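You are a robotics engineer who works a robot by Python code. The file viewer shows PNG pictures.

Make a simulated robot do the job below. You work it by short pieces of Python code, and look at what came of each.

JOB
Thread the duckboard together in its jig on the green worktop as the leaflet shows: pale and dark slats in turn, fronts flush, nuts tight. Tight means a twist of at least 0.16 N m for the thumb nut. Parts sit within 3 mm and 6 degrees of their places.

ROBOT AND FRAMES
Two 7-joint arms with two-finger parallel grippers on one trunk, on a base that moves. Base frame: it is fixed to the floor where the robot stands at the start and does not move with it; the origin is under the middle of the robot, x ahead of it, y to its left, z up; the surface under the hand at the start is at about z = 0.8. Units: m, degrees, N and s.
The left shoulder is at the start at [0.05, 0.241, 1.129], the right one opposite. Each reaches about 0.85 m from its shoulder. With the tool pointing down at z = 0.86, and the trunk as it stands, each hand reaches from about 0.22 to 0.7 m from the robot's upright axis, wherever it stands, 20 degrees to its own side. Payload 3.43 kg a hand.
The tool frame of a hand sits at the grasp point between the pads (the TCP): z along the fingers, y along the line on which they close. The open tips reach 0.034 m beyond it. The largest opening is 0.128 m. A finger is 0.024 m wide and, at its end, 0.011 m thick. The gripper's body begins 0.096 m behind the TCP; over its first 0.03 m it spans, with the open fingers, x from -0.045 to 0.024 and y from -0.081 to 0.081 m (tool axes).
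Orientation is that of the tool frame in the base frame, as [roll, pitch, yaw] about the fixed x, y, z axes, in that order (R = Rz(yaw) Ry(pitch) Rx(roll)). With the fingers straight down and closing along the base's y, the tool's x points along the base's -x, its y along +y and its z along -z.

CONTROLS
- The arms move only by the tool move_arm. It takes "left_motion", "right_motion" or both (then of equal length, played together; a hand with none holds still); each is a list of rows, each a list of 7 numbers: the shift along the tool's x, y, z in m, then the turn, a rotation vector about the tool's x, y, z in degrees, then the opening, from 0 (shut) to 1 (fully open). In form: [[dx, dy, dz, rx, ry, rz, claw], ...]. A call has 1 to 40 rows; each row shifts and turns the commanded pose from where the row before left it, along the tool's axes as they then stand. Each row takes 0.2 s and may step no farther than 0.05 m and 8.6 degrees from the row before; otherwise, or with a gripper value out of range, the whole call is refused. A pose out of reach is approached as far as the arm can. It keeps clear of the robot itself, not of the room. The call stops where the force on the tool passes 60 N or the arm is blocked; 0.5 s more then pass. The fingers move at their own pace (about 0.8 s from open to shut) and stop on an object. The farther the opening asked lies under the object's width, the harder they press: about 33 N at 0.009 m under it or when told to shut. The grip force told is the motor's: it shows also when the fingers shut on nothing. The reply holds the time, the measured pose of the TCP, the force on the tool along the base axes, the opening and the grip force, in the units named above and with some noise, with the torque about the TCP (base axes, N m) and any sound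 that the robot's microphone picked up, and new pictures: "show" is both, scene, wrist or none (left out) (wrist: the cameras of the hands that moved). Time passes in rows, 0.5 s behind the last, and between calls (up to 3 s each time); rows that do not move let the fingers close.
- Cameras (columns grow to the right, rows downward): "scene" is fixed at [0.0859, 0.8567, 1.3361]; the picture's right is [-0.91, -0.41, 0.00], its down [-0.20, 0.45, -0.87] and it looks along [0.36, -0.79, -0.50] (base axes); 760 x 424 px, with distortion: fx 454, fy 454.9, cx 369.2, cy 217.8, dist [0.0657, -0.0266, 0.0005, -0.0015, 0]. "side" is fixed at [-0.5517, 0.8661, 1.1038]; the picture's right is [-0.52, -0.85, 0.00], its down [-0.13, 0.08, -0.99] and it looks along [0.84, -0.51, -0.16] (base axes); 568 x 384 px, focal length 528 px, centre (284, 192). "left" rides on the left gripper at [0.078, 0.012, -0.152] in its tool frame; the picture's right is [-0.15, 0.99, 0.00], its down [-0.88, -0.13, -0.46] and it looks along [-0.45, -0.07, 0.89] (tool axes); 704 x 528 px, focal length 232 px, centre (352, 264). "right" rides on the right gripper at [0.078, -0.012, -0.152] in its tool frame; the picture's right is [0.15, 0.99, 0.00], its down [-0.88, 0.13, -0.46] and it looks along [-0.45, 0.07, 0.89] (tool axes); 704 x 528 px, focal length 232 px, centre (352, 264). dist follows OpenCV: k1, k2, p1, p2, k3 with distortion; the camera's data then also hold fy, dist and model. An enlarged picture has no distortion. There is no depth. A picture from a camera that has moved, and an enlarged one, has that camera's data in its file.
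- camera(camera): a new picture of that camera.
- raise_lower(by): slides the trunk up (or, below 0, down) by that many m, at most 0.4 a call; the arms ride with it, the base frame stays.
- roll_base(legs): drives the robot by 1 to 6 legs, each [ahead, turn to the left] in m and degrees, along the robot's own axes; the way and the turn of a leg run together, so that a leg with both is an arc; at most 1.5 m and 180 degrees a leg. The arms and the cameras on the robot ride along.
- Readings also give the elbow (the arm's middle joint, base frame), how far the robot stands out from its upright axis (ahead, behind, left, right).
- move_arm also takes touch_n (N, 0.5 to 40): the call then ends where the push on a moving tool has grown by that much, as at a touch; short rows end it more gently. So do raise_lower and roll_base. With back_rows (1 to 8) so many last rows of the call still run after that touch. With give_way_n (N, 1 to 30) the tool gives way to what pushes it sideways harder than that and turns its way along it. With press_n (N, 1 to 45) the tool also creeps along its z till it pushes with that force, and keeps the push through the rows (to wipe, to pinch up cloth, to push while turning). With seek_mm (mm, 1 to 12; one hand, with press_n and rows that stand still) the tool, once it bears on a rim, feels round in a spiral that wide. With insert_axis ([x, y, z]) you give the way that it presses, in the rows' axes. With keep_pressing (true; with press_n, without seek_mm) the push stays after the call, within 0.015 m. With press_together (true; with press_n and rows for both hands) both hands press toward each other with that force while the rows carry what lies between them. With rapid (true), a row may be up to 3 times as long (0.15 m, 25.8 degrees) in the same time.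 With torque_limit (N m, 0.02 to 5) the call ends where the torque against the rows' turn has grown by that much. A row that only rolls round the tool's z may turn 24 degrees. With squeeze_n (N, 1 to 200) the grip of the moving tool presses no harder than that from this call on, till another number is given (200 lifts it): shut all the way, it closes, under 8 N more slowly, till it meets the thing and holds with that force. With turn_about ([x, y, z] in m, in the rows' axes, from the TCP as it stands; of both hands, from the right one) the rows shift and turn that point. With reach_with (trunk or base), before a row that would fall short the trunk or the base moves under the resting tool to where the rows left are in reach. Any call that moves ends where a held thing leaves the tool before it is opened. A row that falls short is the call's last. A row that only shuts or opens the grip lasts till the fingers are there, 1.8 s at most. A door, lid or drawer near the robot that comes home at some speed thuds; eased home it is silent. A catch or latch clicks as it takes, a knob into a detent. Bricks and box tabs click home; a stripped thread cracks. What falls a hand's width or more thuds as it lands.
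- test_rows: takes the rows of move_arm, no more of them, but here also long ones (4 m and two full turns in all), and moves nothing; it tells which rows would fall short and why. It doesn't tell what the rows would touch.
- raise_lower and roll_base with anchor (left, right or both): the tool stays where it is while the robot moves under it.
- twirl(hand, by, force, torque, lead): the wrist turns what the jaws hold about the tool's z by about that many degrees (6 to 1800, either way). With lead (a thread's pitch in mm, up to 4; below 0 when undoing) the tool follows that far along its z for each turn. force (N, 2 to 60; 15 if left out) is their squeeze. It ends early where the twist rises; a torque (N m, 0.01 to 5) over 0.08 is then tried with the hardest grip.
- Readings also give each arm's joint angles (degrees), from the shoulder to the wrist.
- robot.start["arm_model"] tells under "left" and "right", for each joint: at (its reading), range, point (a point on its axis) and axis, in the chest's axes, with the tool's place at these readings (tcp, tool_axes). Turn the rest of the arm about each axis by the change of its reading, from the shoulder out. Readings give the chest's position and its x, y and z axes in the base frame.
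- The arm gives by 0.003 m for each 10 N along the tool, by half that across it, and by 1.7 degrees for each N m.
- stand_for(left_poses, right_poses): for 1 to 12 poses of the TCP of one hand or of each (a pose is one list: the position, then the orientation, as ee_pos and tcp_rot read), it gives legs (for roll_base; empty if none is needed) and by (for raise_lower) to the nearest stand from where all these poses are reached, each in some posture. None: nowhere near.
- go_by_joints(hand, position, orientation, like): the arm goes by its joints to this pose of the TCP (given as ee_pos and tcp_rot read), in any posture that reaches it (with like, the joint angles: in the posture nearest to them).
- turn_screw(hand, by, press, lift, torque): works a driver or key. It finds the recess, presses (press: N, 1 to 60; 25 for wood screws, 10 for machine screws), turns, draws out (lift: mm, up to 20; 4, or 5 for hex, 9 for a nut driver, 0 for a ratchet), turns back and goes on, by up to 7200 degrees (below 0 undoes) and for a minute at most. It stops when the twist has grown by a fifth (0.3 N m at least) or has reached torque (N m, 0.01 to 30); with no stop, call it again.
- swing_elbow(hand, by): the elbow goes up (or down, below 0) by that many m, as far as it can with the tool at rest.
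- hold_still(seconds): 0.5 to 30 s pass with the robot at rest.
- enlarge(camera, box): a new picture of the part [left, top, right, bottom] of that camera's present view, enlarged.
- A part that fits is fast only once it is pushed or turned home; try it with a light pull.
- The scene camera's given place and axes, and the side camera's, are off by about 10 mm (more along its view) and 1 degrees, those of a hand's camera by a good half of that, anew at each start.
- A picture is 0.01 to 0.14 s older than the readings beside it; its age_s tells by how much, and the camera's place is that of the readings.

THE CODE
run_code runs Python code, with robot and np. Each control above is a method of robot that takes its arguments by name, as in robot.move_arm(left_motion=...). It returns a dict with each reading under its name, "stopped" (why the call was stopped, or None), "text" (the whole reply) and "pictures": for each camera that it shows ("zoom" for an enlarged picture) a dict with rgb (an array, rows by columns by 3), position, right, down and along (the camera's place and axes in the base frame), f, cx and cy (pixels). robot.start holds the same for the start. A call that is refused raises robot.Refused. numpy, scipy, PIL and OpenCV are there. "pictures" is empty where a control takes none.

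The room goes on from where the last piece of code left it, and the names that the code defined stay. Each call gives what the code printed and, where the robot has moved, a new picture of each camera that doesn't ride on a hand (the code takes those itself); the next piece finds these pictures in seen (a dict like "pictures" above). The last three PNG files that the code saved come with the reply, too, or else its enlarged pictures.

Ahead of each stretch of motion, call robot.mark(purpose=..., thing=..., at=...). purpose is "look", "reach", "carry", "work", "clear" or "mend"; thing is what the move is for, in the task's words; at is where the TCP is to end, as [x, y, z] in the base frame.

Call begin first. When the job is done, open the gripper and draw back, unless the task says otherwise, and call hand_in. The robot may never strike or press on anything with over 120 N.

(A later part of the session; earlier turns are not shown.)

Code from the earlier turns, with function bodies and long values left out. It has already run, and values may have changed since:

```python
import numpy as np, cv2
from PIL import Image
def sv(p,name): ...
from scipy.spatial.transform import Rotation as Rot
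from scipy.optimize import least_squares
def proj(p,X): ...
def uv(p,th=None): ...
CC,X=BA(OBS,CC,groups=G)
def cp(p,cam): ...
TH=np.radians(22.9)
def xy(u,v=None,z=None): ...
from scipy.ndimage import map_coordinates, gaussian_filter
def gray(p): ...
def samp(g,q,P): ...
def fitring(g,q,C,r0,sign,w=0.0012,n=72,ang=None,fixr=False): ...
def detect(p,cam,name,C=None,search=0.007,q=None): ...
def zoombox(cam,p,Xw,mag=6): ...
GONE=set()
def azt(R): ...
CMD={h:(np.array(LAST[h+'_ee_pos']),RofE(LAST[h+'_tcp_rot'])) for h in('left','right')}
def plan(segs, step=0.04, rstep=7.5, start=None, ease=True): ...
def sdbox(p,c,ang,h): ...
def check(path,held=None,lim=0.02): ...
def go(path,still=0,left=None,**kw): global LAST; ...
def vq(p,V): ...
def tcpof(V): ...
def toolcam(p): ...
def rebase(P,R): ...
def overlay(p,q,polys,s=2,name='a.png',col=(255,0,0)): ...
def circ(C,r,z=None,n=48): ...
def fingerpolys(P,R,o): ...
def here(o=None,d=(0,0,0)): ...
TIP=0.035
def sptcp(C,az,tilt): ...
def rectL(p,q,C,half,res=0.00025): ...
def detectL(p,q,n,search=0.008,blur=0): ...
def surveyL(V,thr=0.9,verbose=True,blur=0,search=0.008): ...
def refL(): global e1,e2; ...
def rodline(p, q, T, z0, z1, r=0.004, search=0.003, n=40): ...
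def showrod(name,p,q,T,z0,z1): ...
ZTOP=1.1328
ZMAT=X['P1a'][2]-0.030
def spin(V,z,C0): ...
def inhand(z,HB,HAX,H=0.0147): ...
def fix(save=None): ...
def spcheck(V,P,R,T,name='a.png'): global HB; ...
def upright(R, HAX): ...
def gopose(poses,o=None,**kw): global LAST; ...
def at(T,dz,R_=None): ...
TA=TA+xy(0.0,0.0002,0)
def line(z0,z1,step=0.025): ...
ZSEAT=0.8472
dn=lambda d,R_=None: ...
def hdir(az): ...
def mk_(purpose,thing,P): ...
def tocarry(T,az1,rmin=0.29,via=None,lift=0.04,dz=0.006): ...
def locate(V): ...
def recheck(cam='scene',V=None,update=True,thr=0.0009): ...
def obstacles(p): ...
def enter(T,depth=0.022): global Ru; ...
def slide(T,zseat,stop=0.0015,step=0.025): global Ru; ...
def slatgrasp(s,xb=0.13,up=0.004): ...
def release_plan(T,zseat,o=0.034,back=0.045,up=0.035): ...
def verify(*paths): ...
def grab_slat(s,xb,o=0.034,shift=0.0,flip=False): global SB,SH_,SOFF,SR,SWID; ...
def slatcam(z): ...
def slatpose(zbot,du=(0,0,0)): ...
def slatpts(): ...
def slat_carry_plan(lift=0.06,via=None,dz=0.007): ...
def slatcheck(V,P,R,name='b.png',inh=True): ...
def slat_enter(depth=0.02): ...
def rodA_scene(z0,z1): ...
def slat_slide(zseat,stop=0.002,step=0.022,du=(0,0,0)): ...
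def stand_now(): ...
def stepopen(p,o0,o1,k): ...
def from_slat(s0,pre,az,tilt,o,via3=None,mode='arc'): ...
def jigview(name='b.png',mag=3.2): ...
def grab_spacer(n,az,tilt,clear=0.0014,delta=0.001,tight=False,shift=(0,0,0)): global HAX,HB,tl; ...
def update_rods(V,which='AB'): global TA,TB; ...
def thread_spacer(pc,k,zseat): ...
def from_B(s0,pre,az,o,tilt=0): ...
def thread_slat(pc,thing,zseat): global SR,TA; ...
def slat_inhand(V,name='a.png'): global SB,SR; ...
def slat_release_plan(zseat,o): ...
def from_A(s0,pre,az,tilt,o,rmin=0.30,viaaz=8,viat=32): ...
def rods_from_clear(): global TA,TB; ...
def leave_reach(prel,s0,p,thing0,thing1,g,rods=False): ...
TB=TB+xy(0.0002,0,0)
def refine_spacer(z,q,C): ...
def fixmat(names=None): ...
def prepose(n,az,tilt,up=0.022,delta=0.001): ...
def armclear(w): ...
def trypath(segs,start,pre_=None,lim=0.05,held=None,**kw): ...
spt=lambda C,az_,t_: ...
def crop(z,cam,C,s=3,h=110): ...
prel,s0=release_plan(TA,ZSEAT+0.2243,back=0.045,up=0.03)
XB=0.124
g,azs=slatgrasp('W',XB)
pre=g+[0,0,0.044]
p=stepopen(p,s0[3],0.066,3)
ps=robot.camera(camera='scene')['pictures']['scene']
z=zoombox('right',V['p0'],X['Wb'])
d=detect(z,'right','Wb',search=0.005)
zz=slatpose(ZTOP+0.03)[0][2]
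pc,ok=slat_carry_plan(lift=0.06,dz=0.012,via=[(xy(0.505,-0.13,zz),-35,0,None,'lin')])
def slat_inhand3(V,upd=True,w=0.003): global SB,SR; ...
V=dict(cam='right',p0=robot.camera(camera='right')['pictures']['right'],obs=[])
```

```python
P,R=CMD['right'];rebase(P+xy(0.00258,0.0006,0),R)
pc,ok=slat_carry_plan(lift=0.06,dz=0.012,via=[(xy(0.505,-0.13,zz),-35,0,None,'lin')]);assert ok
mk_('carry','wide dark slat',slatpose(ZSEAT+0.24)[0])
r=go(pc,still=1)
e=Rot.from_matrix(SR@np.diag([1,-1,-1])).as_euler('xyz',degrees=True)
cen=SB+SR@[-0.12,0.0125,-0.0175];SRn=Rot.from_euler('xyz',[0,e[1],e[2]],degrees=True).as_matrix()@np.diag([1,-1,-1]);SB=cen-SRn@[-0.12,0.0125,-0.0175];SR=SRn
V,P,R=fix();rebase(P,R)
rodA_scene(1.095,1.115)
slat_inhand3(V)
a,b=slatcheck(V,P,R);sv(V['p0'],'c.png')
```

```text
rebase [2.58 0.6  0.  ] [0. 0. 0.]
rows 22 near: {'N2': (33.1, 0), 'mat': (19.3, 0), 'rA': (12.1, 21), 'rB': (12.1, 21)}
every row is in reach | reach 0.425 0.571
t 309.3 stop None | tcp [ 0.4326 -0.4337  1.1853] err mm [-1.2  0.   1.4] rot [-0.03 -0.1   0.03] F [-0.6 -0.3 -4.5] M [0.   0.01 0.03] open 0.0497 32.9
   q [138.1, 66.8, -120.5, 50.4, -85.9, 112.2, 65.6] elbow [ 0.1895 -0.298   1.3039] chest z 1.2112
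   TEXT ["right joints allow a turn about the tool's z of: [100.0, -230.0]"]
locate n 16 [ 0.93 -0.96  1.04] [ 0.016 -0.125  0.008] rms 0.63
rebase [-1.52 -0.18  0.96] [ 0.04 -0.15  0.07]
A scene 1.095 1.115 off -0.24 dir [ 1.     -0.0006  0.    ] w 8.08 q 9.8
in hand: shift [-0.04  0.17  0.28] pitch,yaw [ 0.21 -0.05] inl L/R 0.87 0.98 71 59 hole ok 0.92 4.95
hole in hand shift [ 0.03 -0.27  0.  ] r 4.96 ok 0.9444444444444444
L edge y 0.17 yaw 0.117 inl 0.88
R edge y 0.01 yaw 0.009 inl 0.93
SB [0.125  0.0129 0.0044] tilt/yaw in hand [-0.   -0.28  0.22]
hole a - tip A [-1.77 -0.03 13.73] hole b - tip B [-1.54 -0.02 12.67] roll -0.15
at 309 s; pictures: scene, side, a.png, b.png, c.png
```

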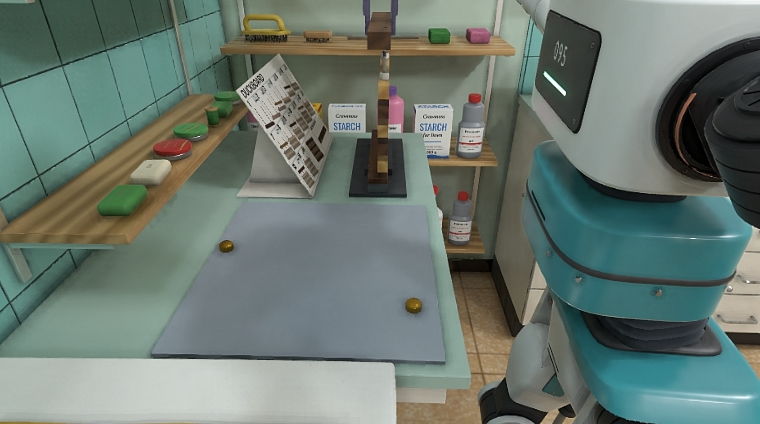

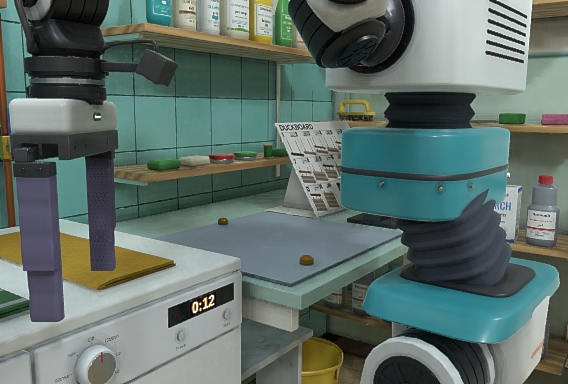

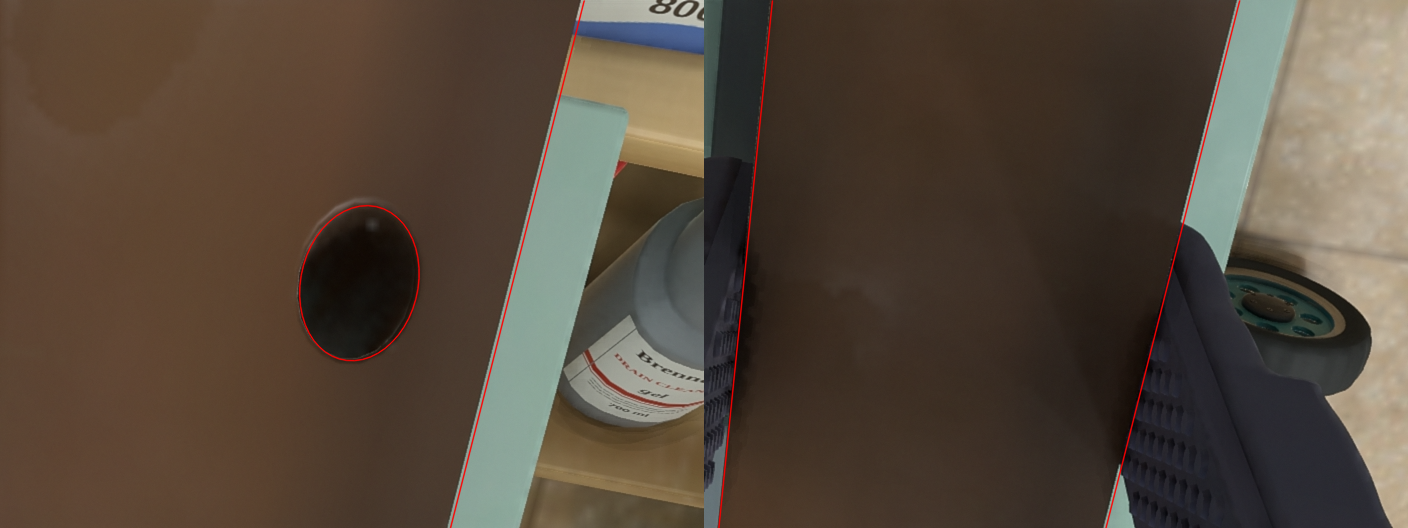

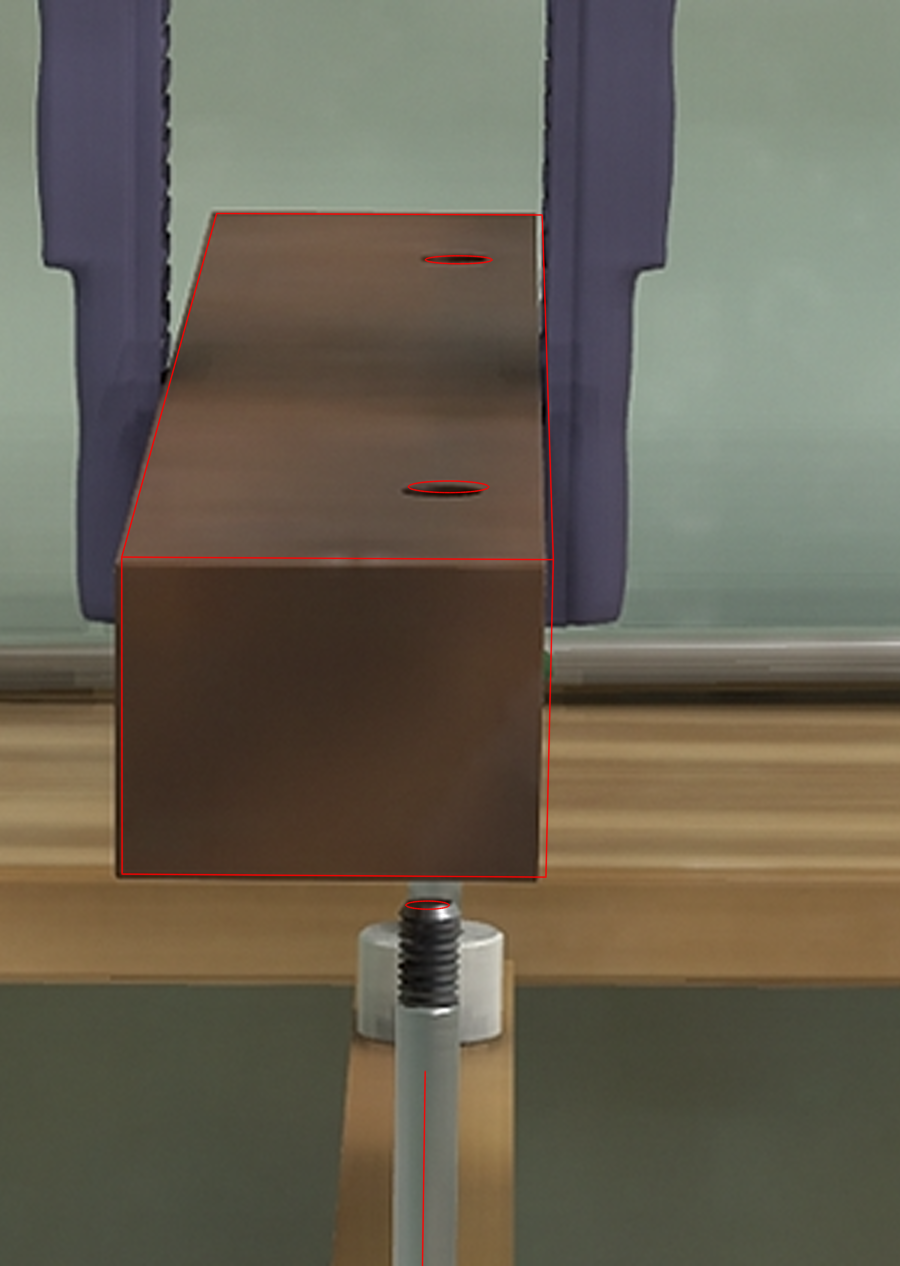

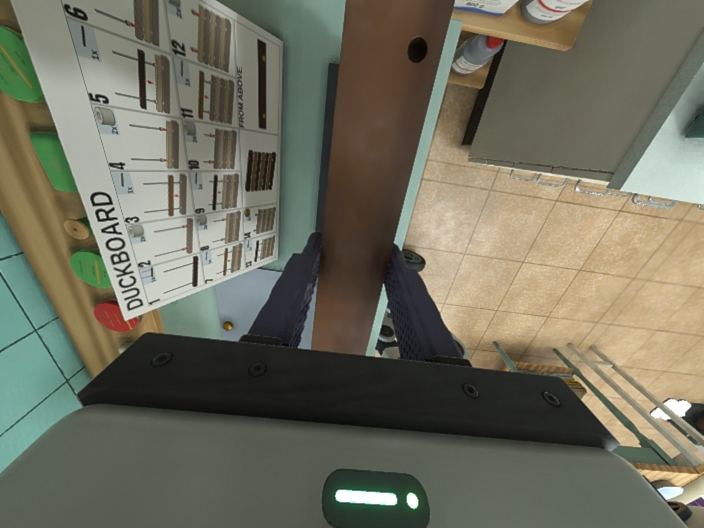

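```python
SB=SB+SR@[0,0.0004,0];TA=TA+xy(-0.0002,0,0)
cen=SB+SR@[0,0,0];SR=SR@Rot.from_euler('y',-0.1,degrees=True).as_matrix()
P,R=CMD['right'];a,b=slatcheck(V,P,R,inh=False)
r=gopose([slatpose(ZTOP+z) for z in(0.008,0.004,0.0015,-0.002,-0.006,-0.011,-0.016,-0.02)],touch_n=7)
V,P,R=fix();rebase(P,R);slat_inhand3(V,upd=False);a,b=slatcheck(V,P,R,inh=False)
if r['stopped'] is None and max(a[2],b[2])<ZTOP-0.012:
    zseat=ZSEAT+0.2392;z0=(P+R@SB)[2]-SH_
    poses=[slatpose(z) for z in line(z0,zseat+0.002,0.015)]
    r=gopose(poses,give_way_n=2)
    V,P,R=fix();rebase(P,R);a,b=slatcheck(V,P,R,inh=False);print('gaps',(a[2]-zseat)*1000,(b[2]-zseat)*1000)
    z=zoombox('right',V['p0'],TB);overlay(z,vq(z,V),[circ(TB,.0027),circ(P+R@SB,.0049)],1,'a.png')
```

```text
hole a - tip A [-1.17 -0.09 13.31] hole b - tip B [-1.14 -0.08 12.67] roll -0.15
t 311.3 stop None | tcp [ 0.4346 -0.4336  1.1515] err mm [ 1.   0.1 -0.3] rot [-0.02  0.1   0.16] F [ 0.4 -0.8 -4.2] M [0.06 0.04 0.  ] open 0.0497 32.7
   q [135.8, 70.4, -120.5, 55.7, -86.0, 108.9, 68.0] elbow [ 0.1797 -0.3091  1.2889] chest z 1.2112
   TEXT ["right joints allow a turn about the tool's z of: [100.0, -240.0]"]
locate n 14 [ 0.87 -0.15 -0.21] [ 0.018 -0.157 -0.084] rms 0.66
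rebase [ 0.63  0.21 -0.02] [-0.09 -0.03  0.13]
in hand: shift [ 0.04 -0.06  0.22] pitch,yaw [ 0.1  -0.03] inl L/R 0.82 0.97 72 61 hole ok 0.93 4.96
hole a - tip A [  0.4    0.12 -20.21] hole b - tip B [  0.93   0.13 -19.83] roll -0.03
t 312.3 stop None | tcp [ 0.4325 -0.4338  1.1282] err mm [-1.1 -0.   0.8] rot [-0.02 -0.    0.16] F [-0.7  0.5 -4.7] M [0.01 0.04 0.02] open 0.0497 33.1
   q [134.0, 73.0, -120.5, 59.1, -86.2, 106.4, 69.3] elbow [ 0.1708 -0.3132  1.2791] chest z 1.2112
   TEXT ["right joints allow a turn about the tool's z of: [100.0, -240.0]"]
locate n 15 [1.33 0.9  0.71] [-0.033 -0.093  0.025] rms 0.69
rebase [ 0.25 -0.18 -0.03] [-0.07 -0.06  0.12]
hole a - tip A [  0.04  -0.25 -44.59] hole b - tip B [  0.56  -0.25 -44.29] roll -0.06
gaps 1.8078767142952756 2.1136653562869867
at 312 s; pictures: scene, side, b.png, a.png
```

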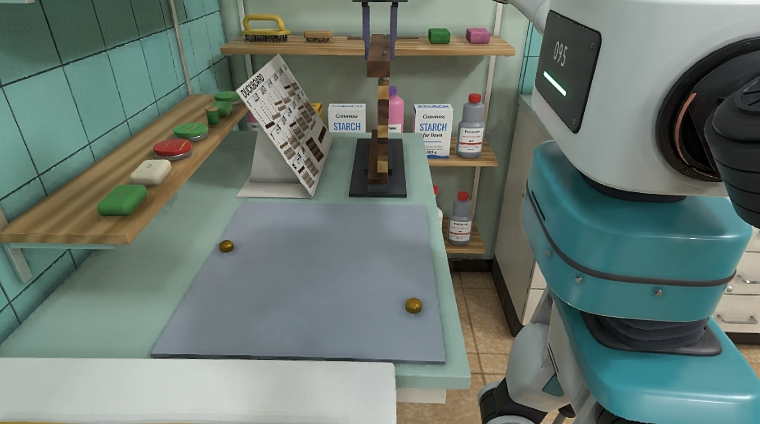

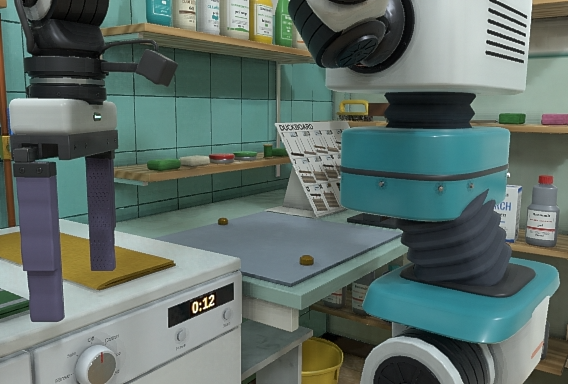

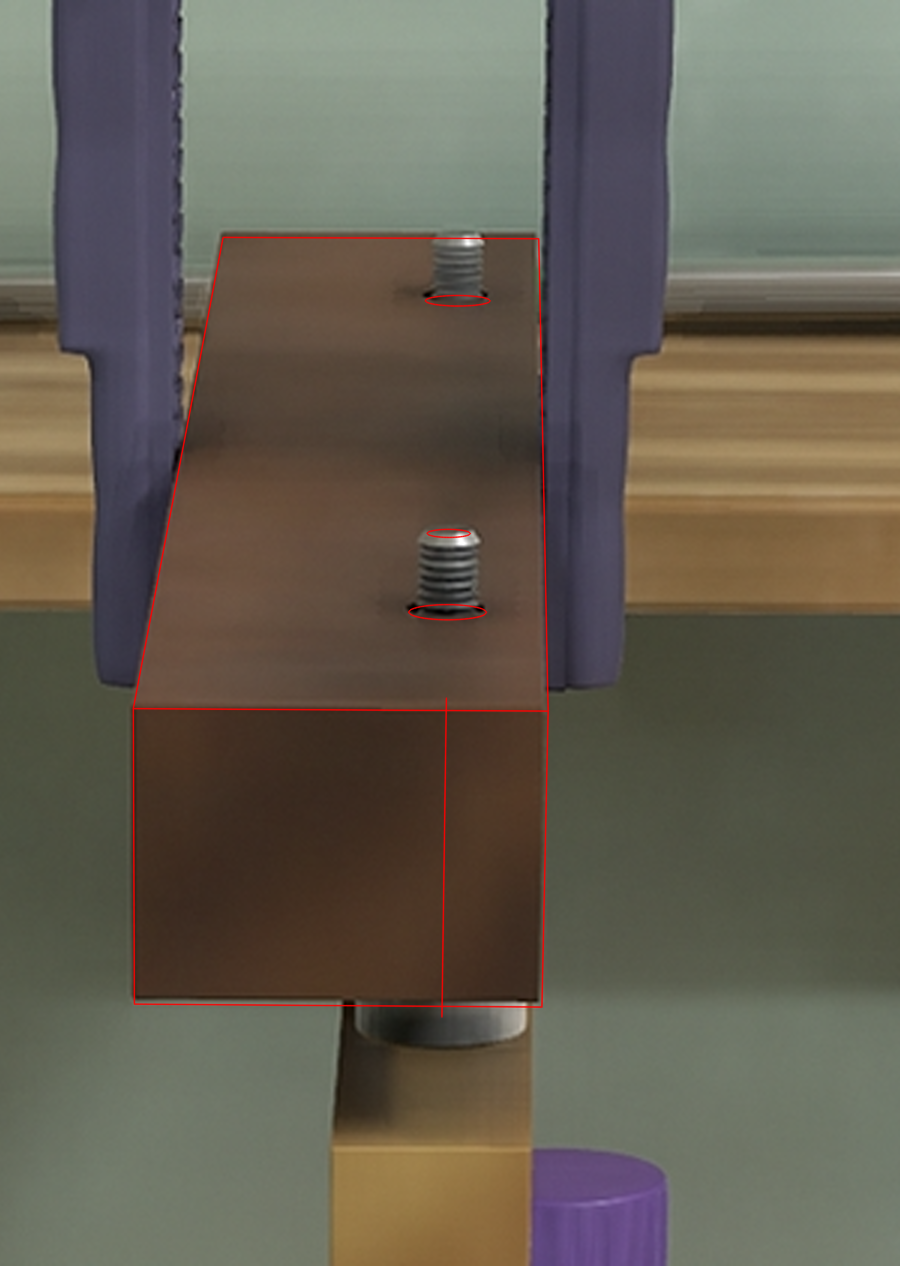

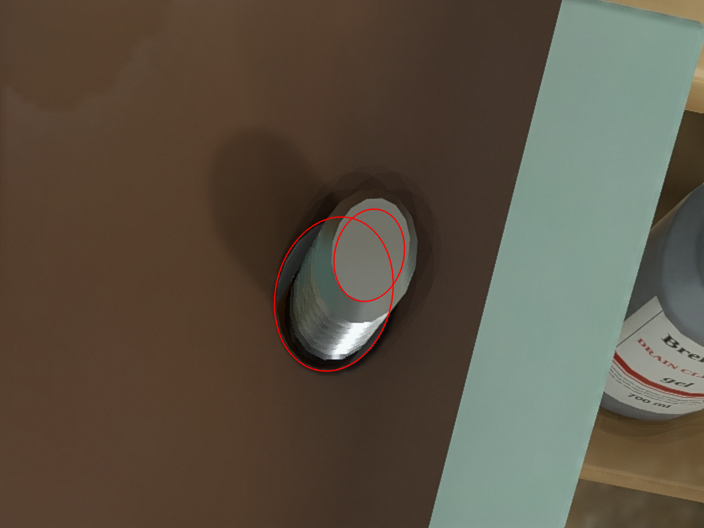

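```python
ps=robot.camera(camera='scene')['pictures']['scene'];pside=robot.camera(camera='side')['pictures']['side']
z=zoombox('scene',ps,TA);q=cp(z,'scene');g_=gray(z).astype(np.float32)
zz_=np.arange(ZTOP-0.0092,ZTOP-0.001,0.00002)
prof=np.mean([samp(g_,q,np.column_stack([np.tile((TA+xy(du,0.004,0))[:2],(len(zz_),1)),zz_])) for du in np.arange(-0.002,0.0021,0.0005)],0)
prof=prof-gaussian_filter(prof,40,mode='nearest')
pp_=np.arange(0.8,2.5,0.01);amp=[abs((prof*np.hanning(len(prof))*np.exp(2j*np.pi*zz_*1000/k)).sum()) for k in pp_];print('pitch',pp_[np.argmax(amp)])
from skimage import measure as _m
```

```text
pitch 1.2600000000000005
Traceback (most recent call last):
  File "code115", line 7, in <module>
    from skimage import measure as _m
ModuleNotFoundError: No module named 'skimage'
at 312 s; pictures: 2635_zoom.png
```

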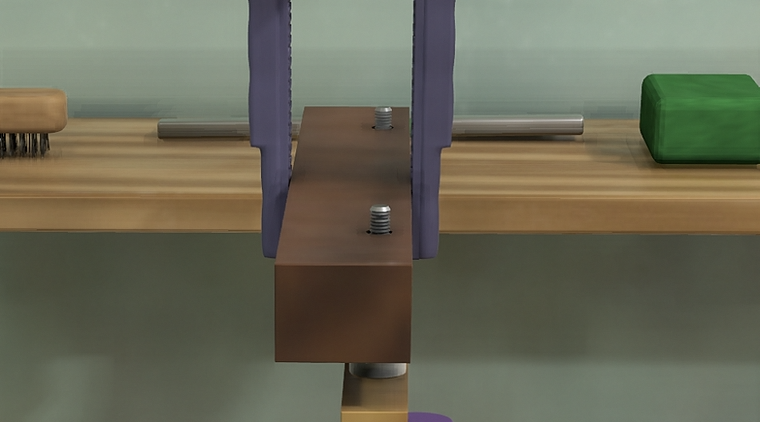

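```python
def nutmask(z,q,C,rad):
    im=np.asarray(z['rgb']).astype(np.float32);im=gaussian_filter(im,(0.7,0.7,0));f=(0.5*(im[...,0]+im[...,1])-im[...,2])/(im.sum(2)/3+25)
    u,v=proj(q,C);yy,xx=np.mgrid[:f.shape[0],:f.shape[1]];rp=rad*q['f']/((C-q['position'])@q['along'])
    rr=np.hypot(xx-u,yy-v);fg=np.median(f[rr<rp*0.4]);bg=np.median(f[(rr>rp*0.95)&(rr<rp*1.1)])
    S=4;F=cv2.resize(f,None,fx=S,fy=S,interpolation=cv2.INTER_LINEAR);M=((F>bg+0.4*(fg-bg))&(cv2.resize(rr.astype(np.float32),None,fx=S,fy=S)<rp)).astype(np.uint8)
    M=cv2.morphologyEx(M,cv2.MORPH_OPEN,np.ones((7,7),np.uint8))
    cs,_=cv2.findContours(M,cv2.RETR_EXTERNAL,cv2.CHAIN_APPROX_NONE);c=max(cs,key=cv2.contourArea)[:,0,:]
    return (c+0.5)/S
def nutpts(C,R=0.0135,h=0.012,Rd=0.0115,hd=0.004,ph=0,nl=0):
    a=np.linspace(0,2*np.pi,nl or 72,endpoint=False)+ph;cs=np.column_stack([np.cos(a),np.sin(a),0*a]);b=np.linspace(0,2*np.pi,48);cb=np.column_stack([np.cos(b),np.sin(b),0*b])
    L=[cs*R,cs*R+[0,0,h]]+[cb*Rd*np.cos(t)+[0,0,h+hd*np.sin(t)] for t in np.linspace(0,np.pi/2,8)]
    return np.vstack(L)+C
DIRS=np.column_stack([np.cos(np.linspace(0,2*np.pi,90,endpoint=False)),np.sin(np.linspace(0,2*np.pi,90,endpoint=False))])
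sup=lambda w:(w@DIRS.T).max(0)
views=[]
for n,cam,p0 in(('N1','scene',ps),('N2','scene',ps),('N1','side',pside),('N2','side',pside)):
    z=zoombox(cam,p0,X[n]);q=cp(z,cam);c=nutmask(z,q,np.r_[X[n][:2],ZMAT+0.008],0.022);views.append((n,cam,z,q,c))
def res(x):
    e=[]
    for i,(n,cam,z,q,c) in enumerate(views):
        C=np.r_[X[n][:2]+x[4+2*i:6+2*i],ZMAT];s=q['f']/((C-q['position'])@q['along'])/1000
        e.append((sup(proj(q,nutpts(C,*x[:4])))-sup(c))/s)
    return np.concatenate(e)
f=least_squares(res,np.r_[0.0135,0.012,0.0115,0.004,np.zeros(8)],x_scale=0.001,loss='soft_l1',f_scale=0.2,diff_step=None)
print(np.round(f.x[:4]*1000,2),'rms',np.sqrt((f.fun**2).mean()));ND=f.x[:4]
ims=[]
for i,(n,cam,z,q,c) in enumerate(views):
    C=np.r_[X[n][:2]+f.x[4+2*i:6+2*i],ZMAT];print(n,cam,uv(C))
    im=overlay(z,q,[circ(C,ND[0]),circ(C+[0,0,ND[1]],ND[0]),circ(C+[0,0,ND[1]],ND[2])],3,None);u,v=(proj(q,C+[0,0,0.007])*3).astype(int)
    for w in (c[::12]*3).astype(int): im[w[1],w[0]]=(0,255,0)
    ims.append(im[v-200:v+200,u-200:u+200])
Image.fromarray(np.hstack(ims)).save('a.png');fN=f.x
```

```text
[13.44 11.02 11.73  5.29] rms 0.14335257041239002
N1 scene [0.3677 0.1724 0.8071]
N2 scene [0.7374 0.0029 0.8071]
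N1 side [0.3682 0.1725 0.8071]
N2 side [0.7391 0.0016 0.8071]
at 312 s; pictures: a.png
```

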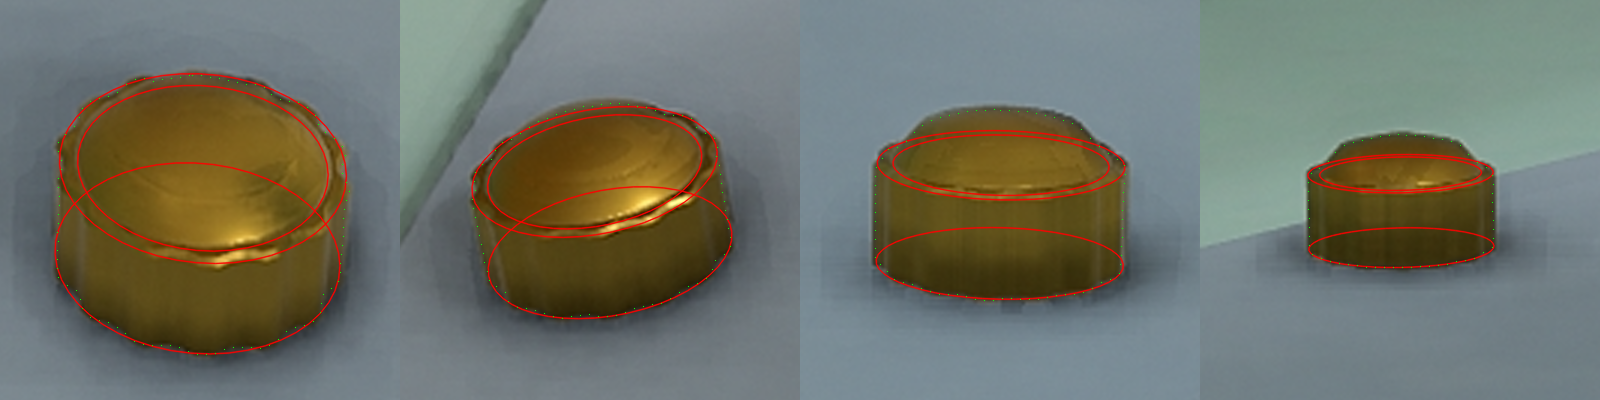

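```python
X['N1'][:2]=(X['N1'][:2]+fN[4:6]);X['N2'][:2]=X['N2'][:2]+fN[6:8]
zseat=ZSEAT+0.2388
P,R=CMD['right'];gap=(P+R@(SB+SR@[-0.12,0,0]))[2]-SH_-zseat;print('gap',gap)
Pd=P-[0,0,gap];az0,t0=azt(R);B=Pd+[0,0,0.052];o=0.065
prel=np.vstack([np.r_[Pd,az0,t0,0],np.r_[Pd,az0,t0,o],plan([(B,az0,t0,o,'lin')],start=(Pd,az0,t0,o),step=0.03)]);s0=(B,az0,t0,o)
WTOP=zseat+0.035
_obst=obstacles
def obstacles(p):
    o=_obst(p);c=(X['rA']+X['rB'])/2+xy(0.0125,0,0);c[2]=WTOP-0.0175
    o['Wtop']=sdbox(p,c,TH,np.array([0.026,0.18,0.019]));return o
azN=45;g=np.r_[X['N1'][:2],ZMAT+0.003+TIP];pre=g+[0,0,0.025]
p,ok=trypath([(xy(0.48,-0.32,1.188),-66,0,None,'lin'),(xy(0.485,-0.19,1.165),-40,0,None,'lin'),(xy(0.42,0.07,0.98),18,0,None,'lin'),(pre+[0,0,0.03],azN,0,None,'lin'),(pre,azN,0,None,'lin',0,0.6)],s0,prel)
p=stepopen(p,o,0.040,8)
for w in np.vstack([prel,p]): print(np.round(uv(w[:3]),3),np.round(w[3:6],3))
hov=np.r_[TA[:2],ZTOP+0.008+0.038]
pc_=plan([(g+[0,0,0.05],azN,0,None,'lin'),(xy(0.43,0.03,1.02),65,0,None,'lin'),(xy(0.475,-0.19,1.185),90,0,None,'lin'),(hov+[0,0,0.016],110,0,None,'lin'),(hov,110,0,None,'lin',0,0.4)],start=(g,azN,0,0))
GONE.add('N1');check(pc_,lim=0.05);GONE.discard('N1')
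turn=np.array([np.r_[hov-[0,0,0.01],a_,0,0] for a_ in(110,70,30,-10,-55,-100)])
print(verify(p[1::2],np.r_[g,azN,0,0][None],pc_,turn))
```

```text
gap 0.0023607203418549716
rows 20 near: {'Wtop': (11.5, 6), 'rA': (18.6, 3), 'N1': (21.3, 19), 'mat': (28.0, 19)}
every row is in reach | reach 0.317 0.567
[ 0.434 -0.434  1.125] [-90.039   0.249   0.   ]
[ 0.434 -0.434  1.125] [-90.039   0.249   0.065]
[ 0.434 -0.434  1.139] [-90.039   0.249   0.065]
[ 0.434 -0.434  1.166] [-90.039   0.249   0.065]
[ 0.434 -0.434  1.177] [-90.039   0.249   0.065]
[ 0.441 -0.416  1.179] [-86.155   0.209   0.065]
[ 0.456 -0.379  1.182] [-78.388   0.129   0.065]
[ 0.471 -0.342  1.186] [-70.621   0.048   0.065]
[ 0.48  -0.304  1.185] [-62.854   0.003   0.065]
[ 0.482 -0.265  1.178] [-55.087  -0.      0.065]
[ 0.484 -0.227  1.171] [-47.319  -0.      0.065]
[ 0.483 -0.189  1.161] [-39.619  -0.      0.065]
[ 0.476 -0.155  1.14 ] [-32.121  -0.      0.065]
[ 0.468 -0.121  1.116] [-24.672  -0.      0.04 ]
[ 0.459 -0.088  1.092] [-17.223  -0.      0.04 ]
[ 0.451 -0.055  1.069] [-9.774 -0.     0.04 ]
[ 0.443 -0.021  1.045] [-2.324 -0.     0.04 ]
[0.434 0.012 1.021] [ 5.125 -0.     0.04 ]
[0.426 0.046 0.997] [12.574 -0.     0.04 ]
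[0.415 0.078 0.974] [20.132 -0.     0.04 ]
[0.401 0.107 0.951] [27.877 -0.     0.04 ]
[0.386 0.137 0.928] [35.644 -0.     0.04 ]
[0.372 0.164 0.905] [42.675 -0.     0.04 ]
[0.368 0.172 0.88 ] [45.   -0.    0.04]
[0.368 0.172 0.87 ] [45.   -0.    0.04]
rows 19 near: {'mat': (22.8, 0), 'Wtop': (21.3, 18), 'rA': (12.9, 18)}
every row is in reach | reach 0.313 0.544
True
at 312 s; pictures: scene, side
```

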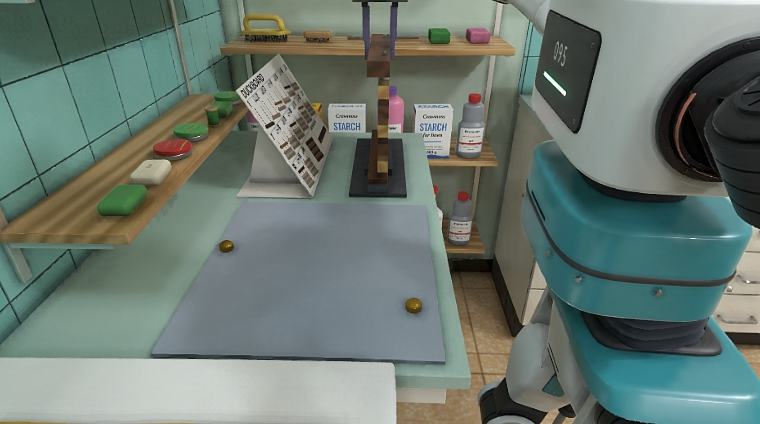

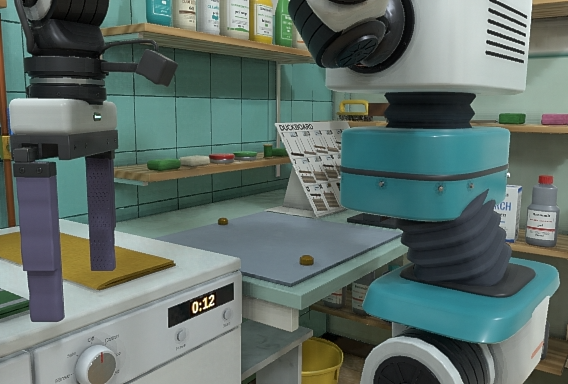

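```python
mk_('clear','wide dark slat',B);r=go(prel);assert r['stopped'] is None
STACK=WTOP
V,P,R=fix();rebase(P,R);VW=V
ims=[]
for T in(TA,TB):
    z=zoombox('right',V['p0'],T)
    if z is None: continue
    im=overlay(z,vq(z,V),[circ(T,.0027),circ(T-[0,0,0.0013],.004),circ(np.r_[T[:2],WTOP],.0049)],3,None);u,v=(proj(vq(z,V),T)*3).astype(int)
    im=np.pad(im,((350,350),(350,350),(0,0)));ims.append(im[v:v+700,u:u+700])
Image.fromarray(np.hstack(ims)).save('a.png');sv(V['p0'],'c.png')
ps=robot.camera(camera='scene')['pictures']['scene'];zs=zoombox('scene',ps,TA-[0,0,0.005])
pl=[circ(T,.0027) for T in(TA,TB)]+[circ(np.r_[T[:2],WTOP],.0049) for T in(TA,TB)]
im=overlay(zs,cp(zs,'scene'),pl,3,None);u,v=(proj(cp(zs,'scene'),TA)*3).astype(int);Image.fromarray(im[:,u-450:u+450]).save('b.png')
```

```text
t 314.7 stop None | tcp [ 0.4332 -0.4347  1.1755] err mm [-0.7 -0.8 -1.6] rot [ 0.05 -0.    0.04] F [-0.  -0.3 -0.9] M [-0.04 -0.03  0.  ] open 0.0647 0.2
   q [136.1, 68.0, -118.2, 51.7, -87.1, 111.8, 66.1] elbow [ 0.1885 -0.3018  1.3   ] chest z 1.2112
   TEXT ["right joints allow a turn about the tool's z of: [100.0, -230.0]"]
locate n 15 [ 0.55 -0.63  0.44] [ 0.031 -0.034  0.015] rms 0.57
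rebase [-0.76 -0.48 -1.12] [-0.01 -0.07  0.02]
at 315 s; pictures: scene, side, a.png, c.png, b.png
```

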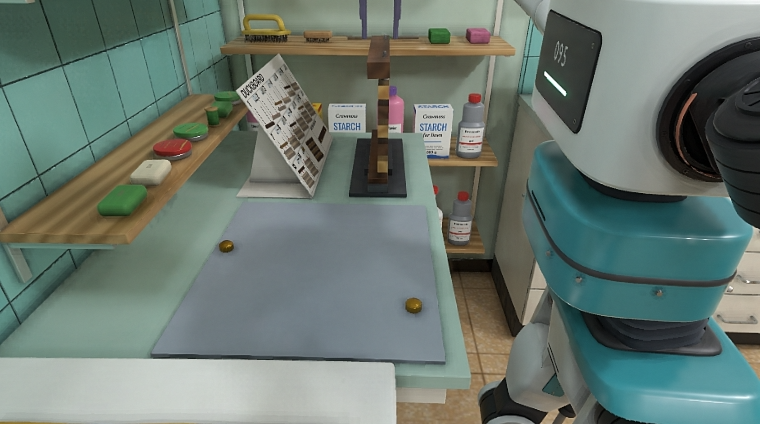

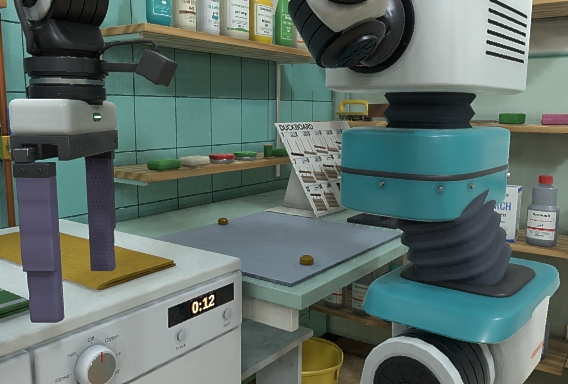

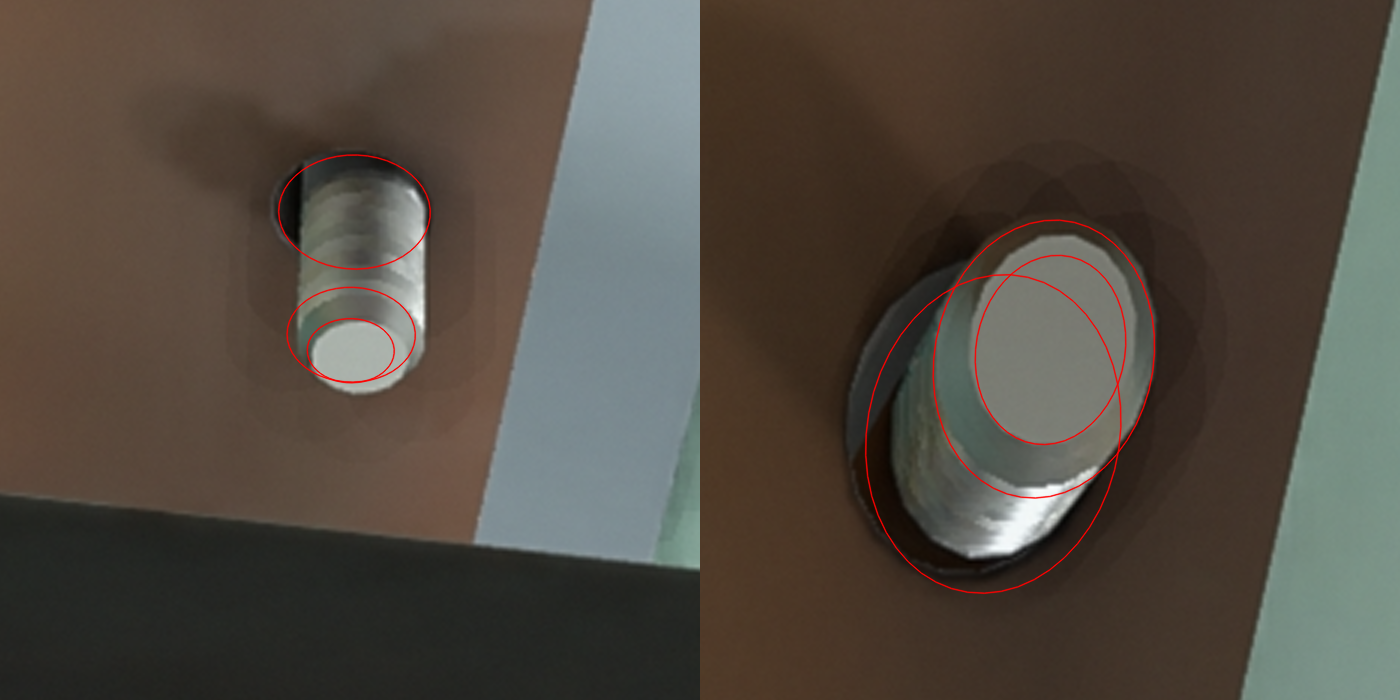

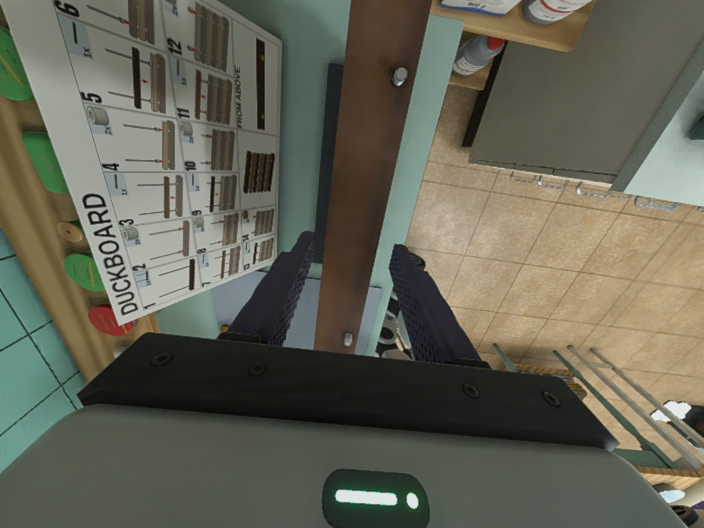

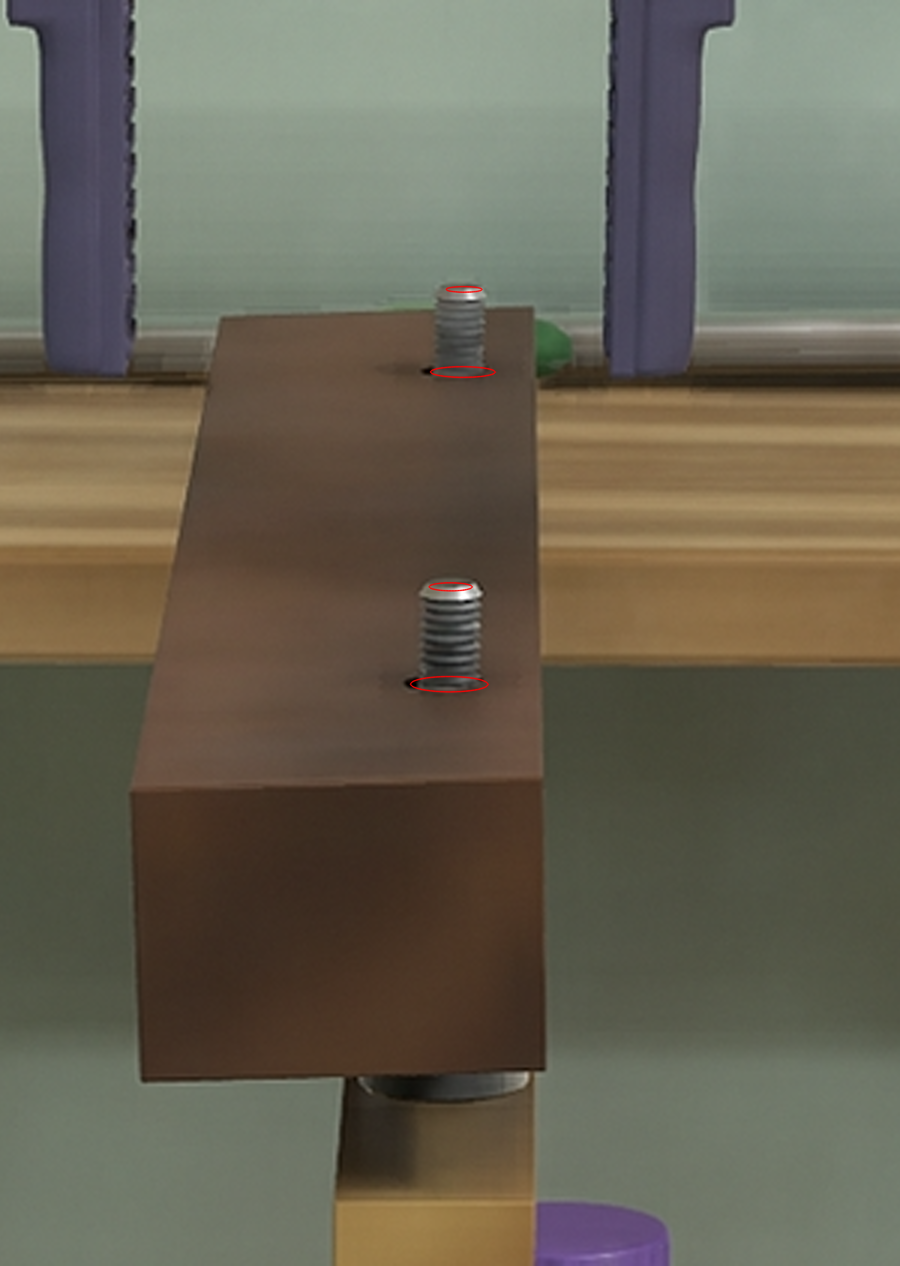

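```python
def tipfit(z,q,T,r0=0.0031,search=0.0015):
    im=gaussian_filter(np.asarray(z['rgb']).astype(np.float32),(0.6,0.6,0));T=np.array(T,float)
    col=np.array([np.median(samp(im[...,c],q,circ(T,0.0008))) for c in range(3)]);g=np.minimum(np.linalg.norm(im-col,axis=2),40)
    C,r,ok,s=fitring(g,q,T,r0,+1,w=search);return C,r,ok
for zt in(1.1328,1.1333,1.1338):
    out=[]
    for T in(TA,TB):
        z=zoombox('right',VW['p0'],T);C,r,ok=tipfit(z,vq(z,VW),np.r_[T[:2],zt]);out.append(C);print(zt,uv(C),round(r*1000,2),ok)
    print('dist',np.linalg.norm(out[0]-out[1]))
def tipscene(T,ps=None):
    ps=ps or robot.camera(camera='scene')['pictures']['scene'];z=zoombox('scene',ps,T);q=cp(z,'scene')
    return showrod('scene',z,q,T,T[2]-0.0075,T[2]-0.002)
tipscene(TA);tipscene(TB)
```

```text
1.1328 [ 0.4216 -0.3183  1.1328] 2.88 1.0
1.1328 [ 0.4207 -0.559   1.1328] 2.96 0.9166666666666666
dist 0.24070174656647778
1.1333 [ 0.4217 -0.3188  1.1333] 2.87 1.0
1.1333 [ 0.4207 -0.5589  1.1333] 2.94 0.9166666666666666
dist 0.24006605959909508
1.1338 [ 0.4218 -0.3193  1.1338] 2.87 1.0
1.1338 [ 0.4208 -0.5588  1.1338] 2.93 0.9166666666666666
dist 0.23943240893753756
scene 1.1253 1.1308 off 0.05 dir [ 1.     -0.0008  0.    ] w 7.62 q 4.6
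scene 1.1253 1.1308 off 0.59 dir [ 1.     -0.0019  0.    ] w 7.54 q 6.9
at 315 s; pictures: 2671_zoom.png, 2673_zoom.png, 2675_zoom.png
```

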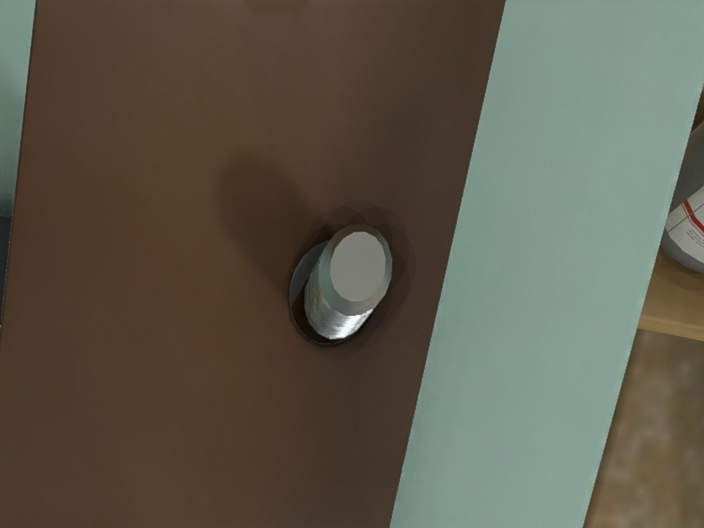

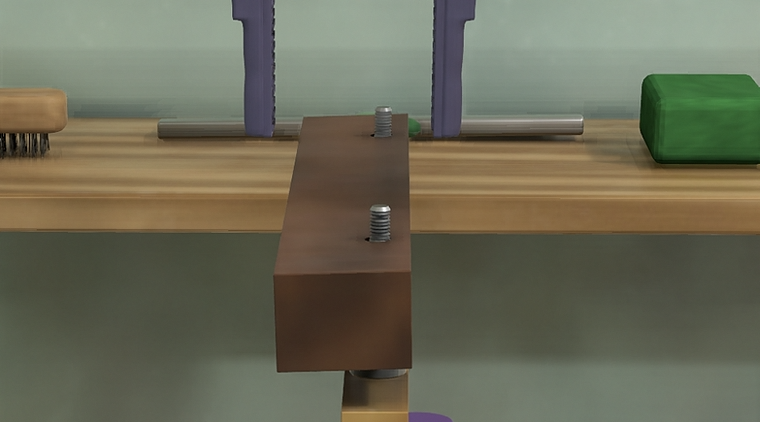

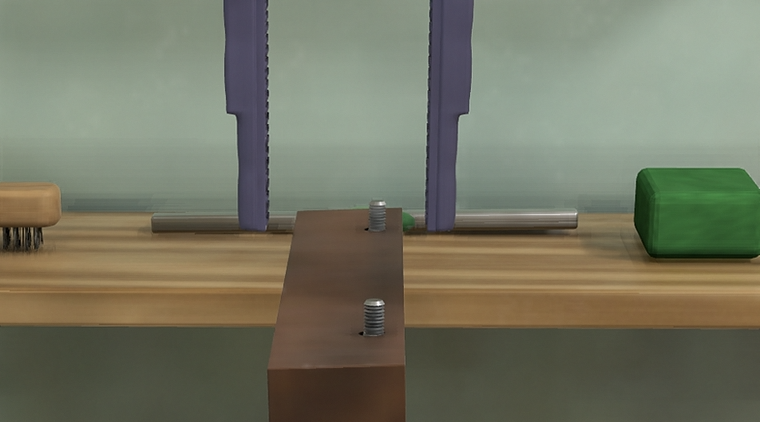

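```python
ZTOP=1.1333;TA=xy(0.4220,-0.3188,ZTOP);TB=xy(0.4210,-0.5589,ZTOP);X['rA'][:2]=TA[:2];X['rB'][:2]=TB[:2]
p,ok=trypath([(xy(0.485,-0.32,1.194),-66,0,None,'lin'),(xy(0.49,-0.19,1.175),-40,0,None,'lin'),(xy(0.42,0.07,0.98),18,0,None,'lin'),(pre+[0,0,0.03],azN,0,None,'lin'),(pre,azN,0,None,'lin',0,0.6)],None)
p=stepopen(p,0.065,0.040,8);assert ok
mk_('reach','thumb nut',g);r=go(p);assert r['stopped'] is None
def nutfit(z,q,C,free=False,ax=None):
    c=nutmask(z,q,C+[0,0,0.008],0.021);s=q['f']/((C-q['position'])@q['along'])/1000
    f=least_squares(lambda x:(sup(proj(q,nutpts(C+[x[0],x[1],x[2] if free else 0],*ND)))-sup(c))/s,np.zeros(3 if free else 2),x_scale=0.001,loss='soft_l1',f_scale=0.2)
    return C+np.r_[f.x,0][:3],np.sqrt((f.fun**2).mean()),c
def nutpl(C): return [circ(C,ND[0]),circ(C+[0,0,ND[1]],ND[0]),circ(C+[0,0,ND[1]],ND[2])]
V=dict(cam='right',p0=robot.camera(camera='right')['pictures']['right'],obs=[]);sv(V['p0'],'b.png')
C0=np.r_[X['N1'][:2],ZMAT];z=zoombox('right',V['p0'],C0+[0,0,0.008]);q=vq(z,V);C,e,c=nutfit(z,q,C0);print('nut seen at',np.round(uv(C-C0)*1000,2),e)
overlay(z,q,nutpl(C),2,'a.png');P,R=tcpof(V);print(uv(P),uv(P-(C-C0)-pre)*1000)
```

```text
rows 21 near: {'stack': (22.7, 0), 'Wtop': (21.2, 0), 'rA': (25.9, 3), 'N1': (21.3, 20), 'mat': (28.0, 20)}
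every row is in reach | reach 0.317 0.559
t 319.3 stop None | tcp [0.37   0.1728 0.8721] err mm [2.3 0.4 2. ] rot [ 0.07  0.49 -0.  ] F [ 0.5 -0.  -0.9] M [ 0.    0.   -0.03] open 0.0396 0.1
   q [96.9, 14.4, -117.1, 120.0, -96.6, 64.5, 56.5] elbow [ 0.4067 -0.094   1.2394] chest z 1.2114
   TEXT ["right joints allow a turn about the tool's z of: [120.0, -230.0]"]
nut seen at [-0.53 -0.69  0.  ] 0.30768774342653576
[0.3704 0.1717 0.8714] [ 3.2555 -0.0417  1.2698]
at 319 s; pictures: scene, side, b.png, a.png
```

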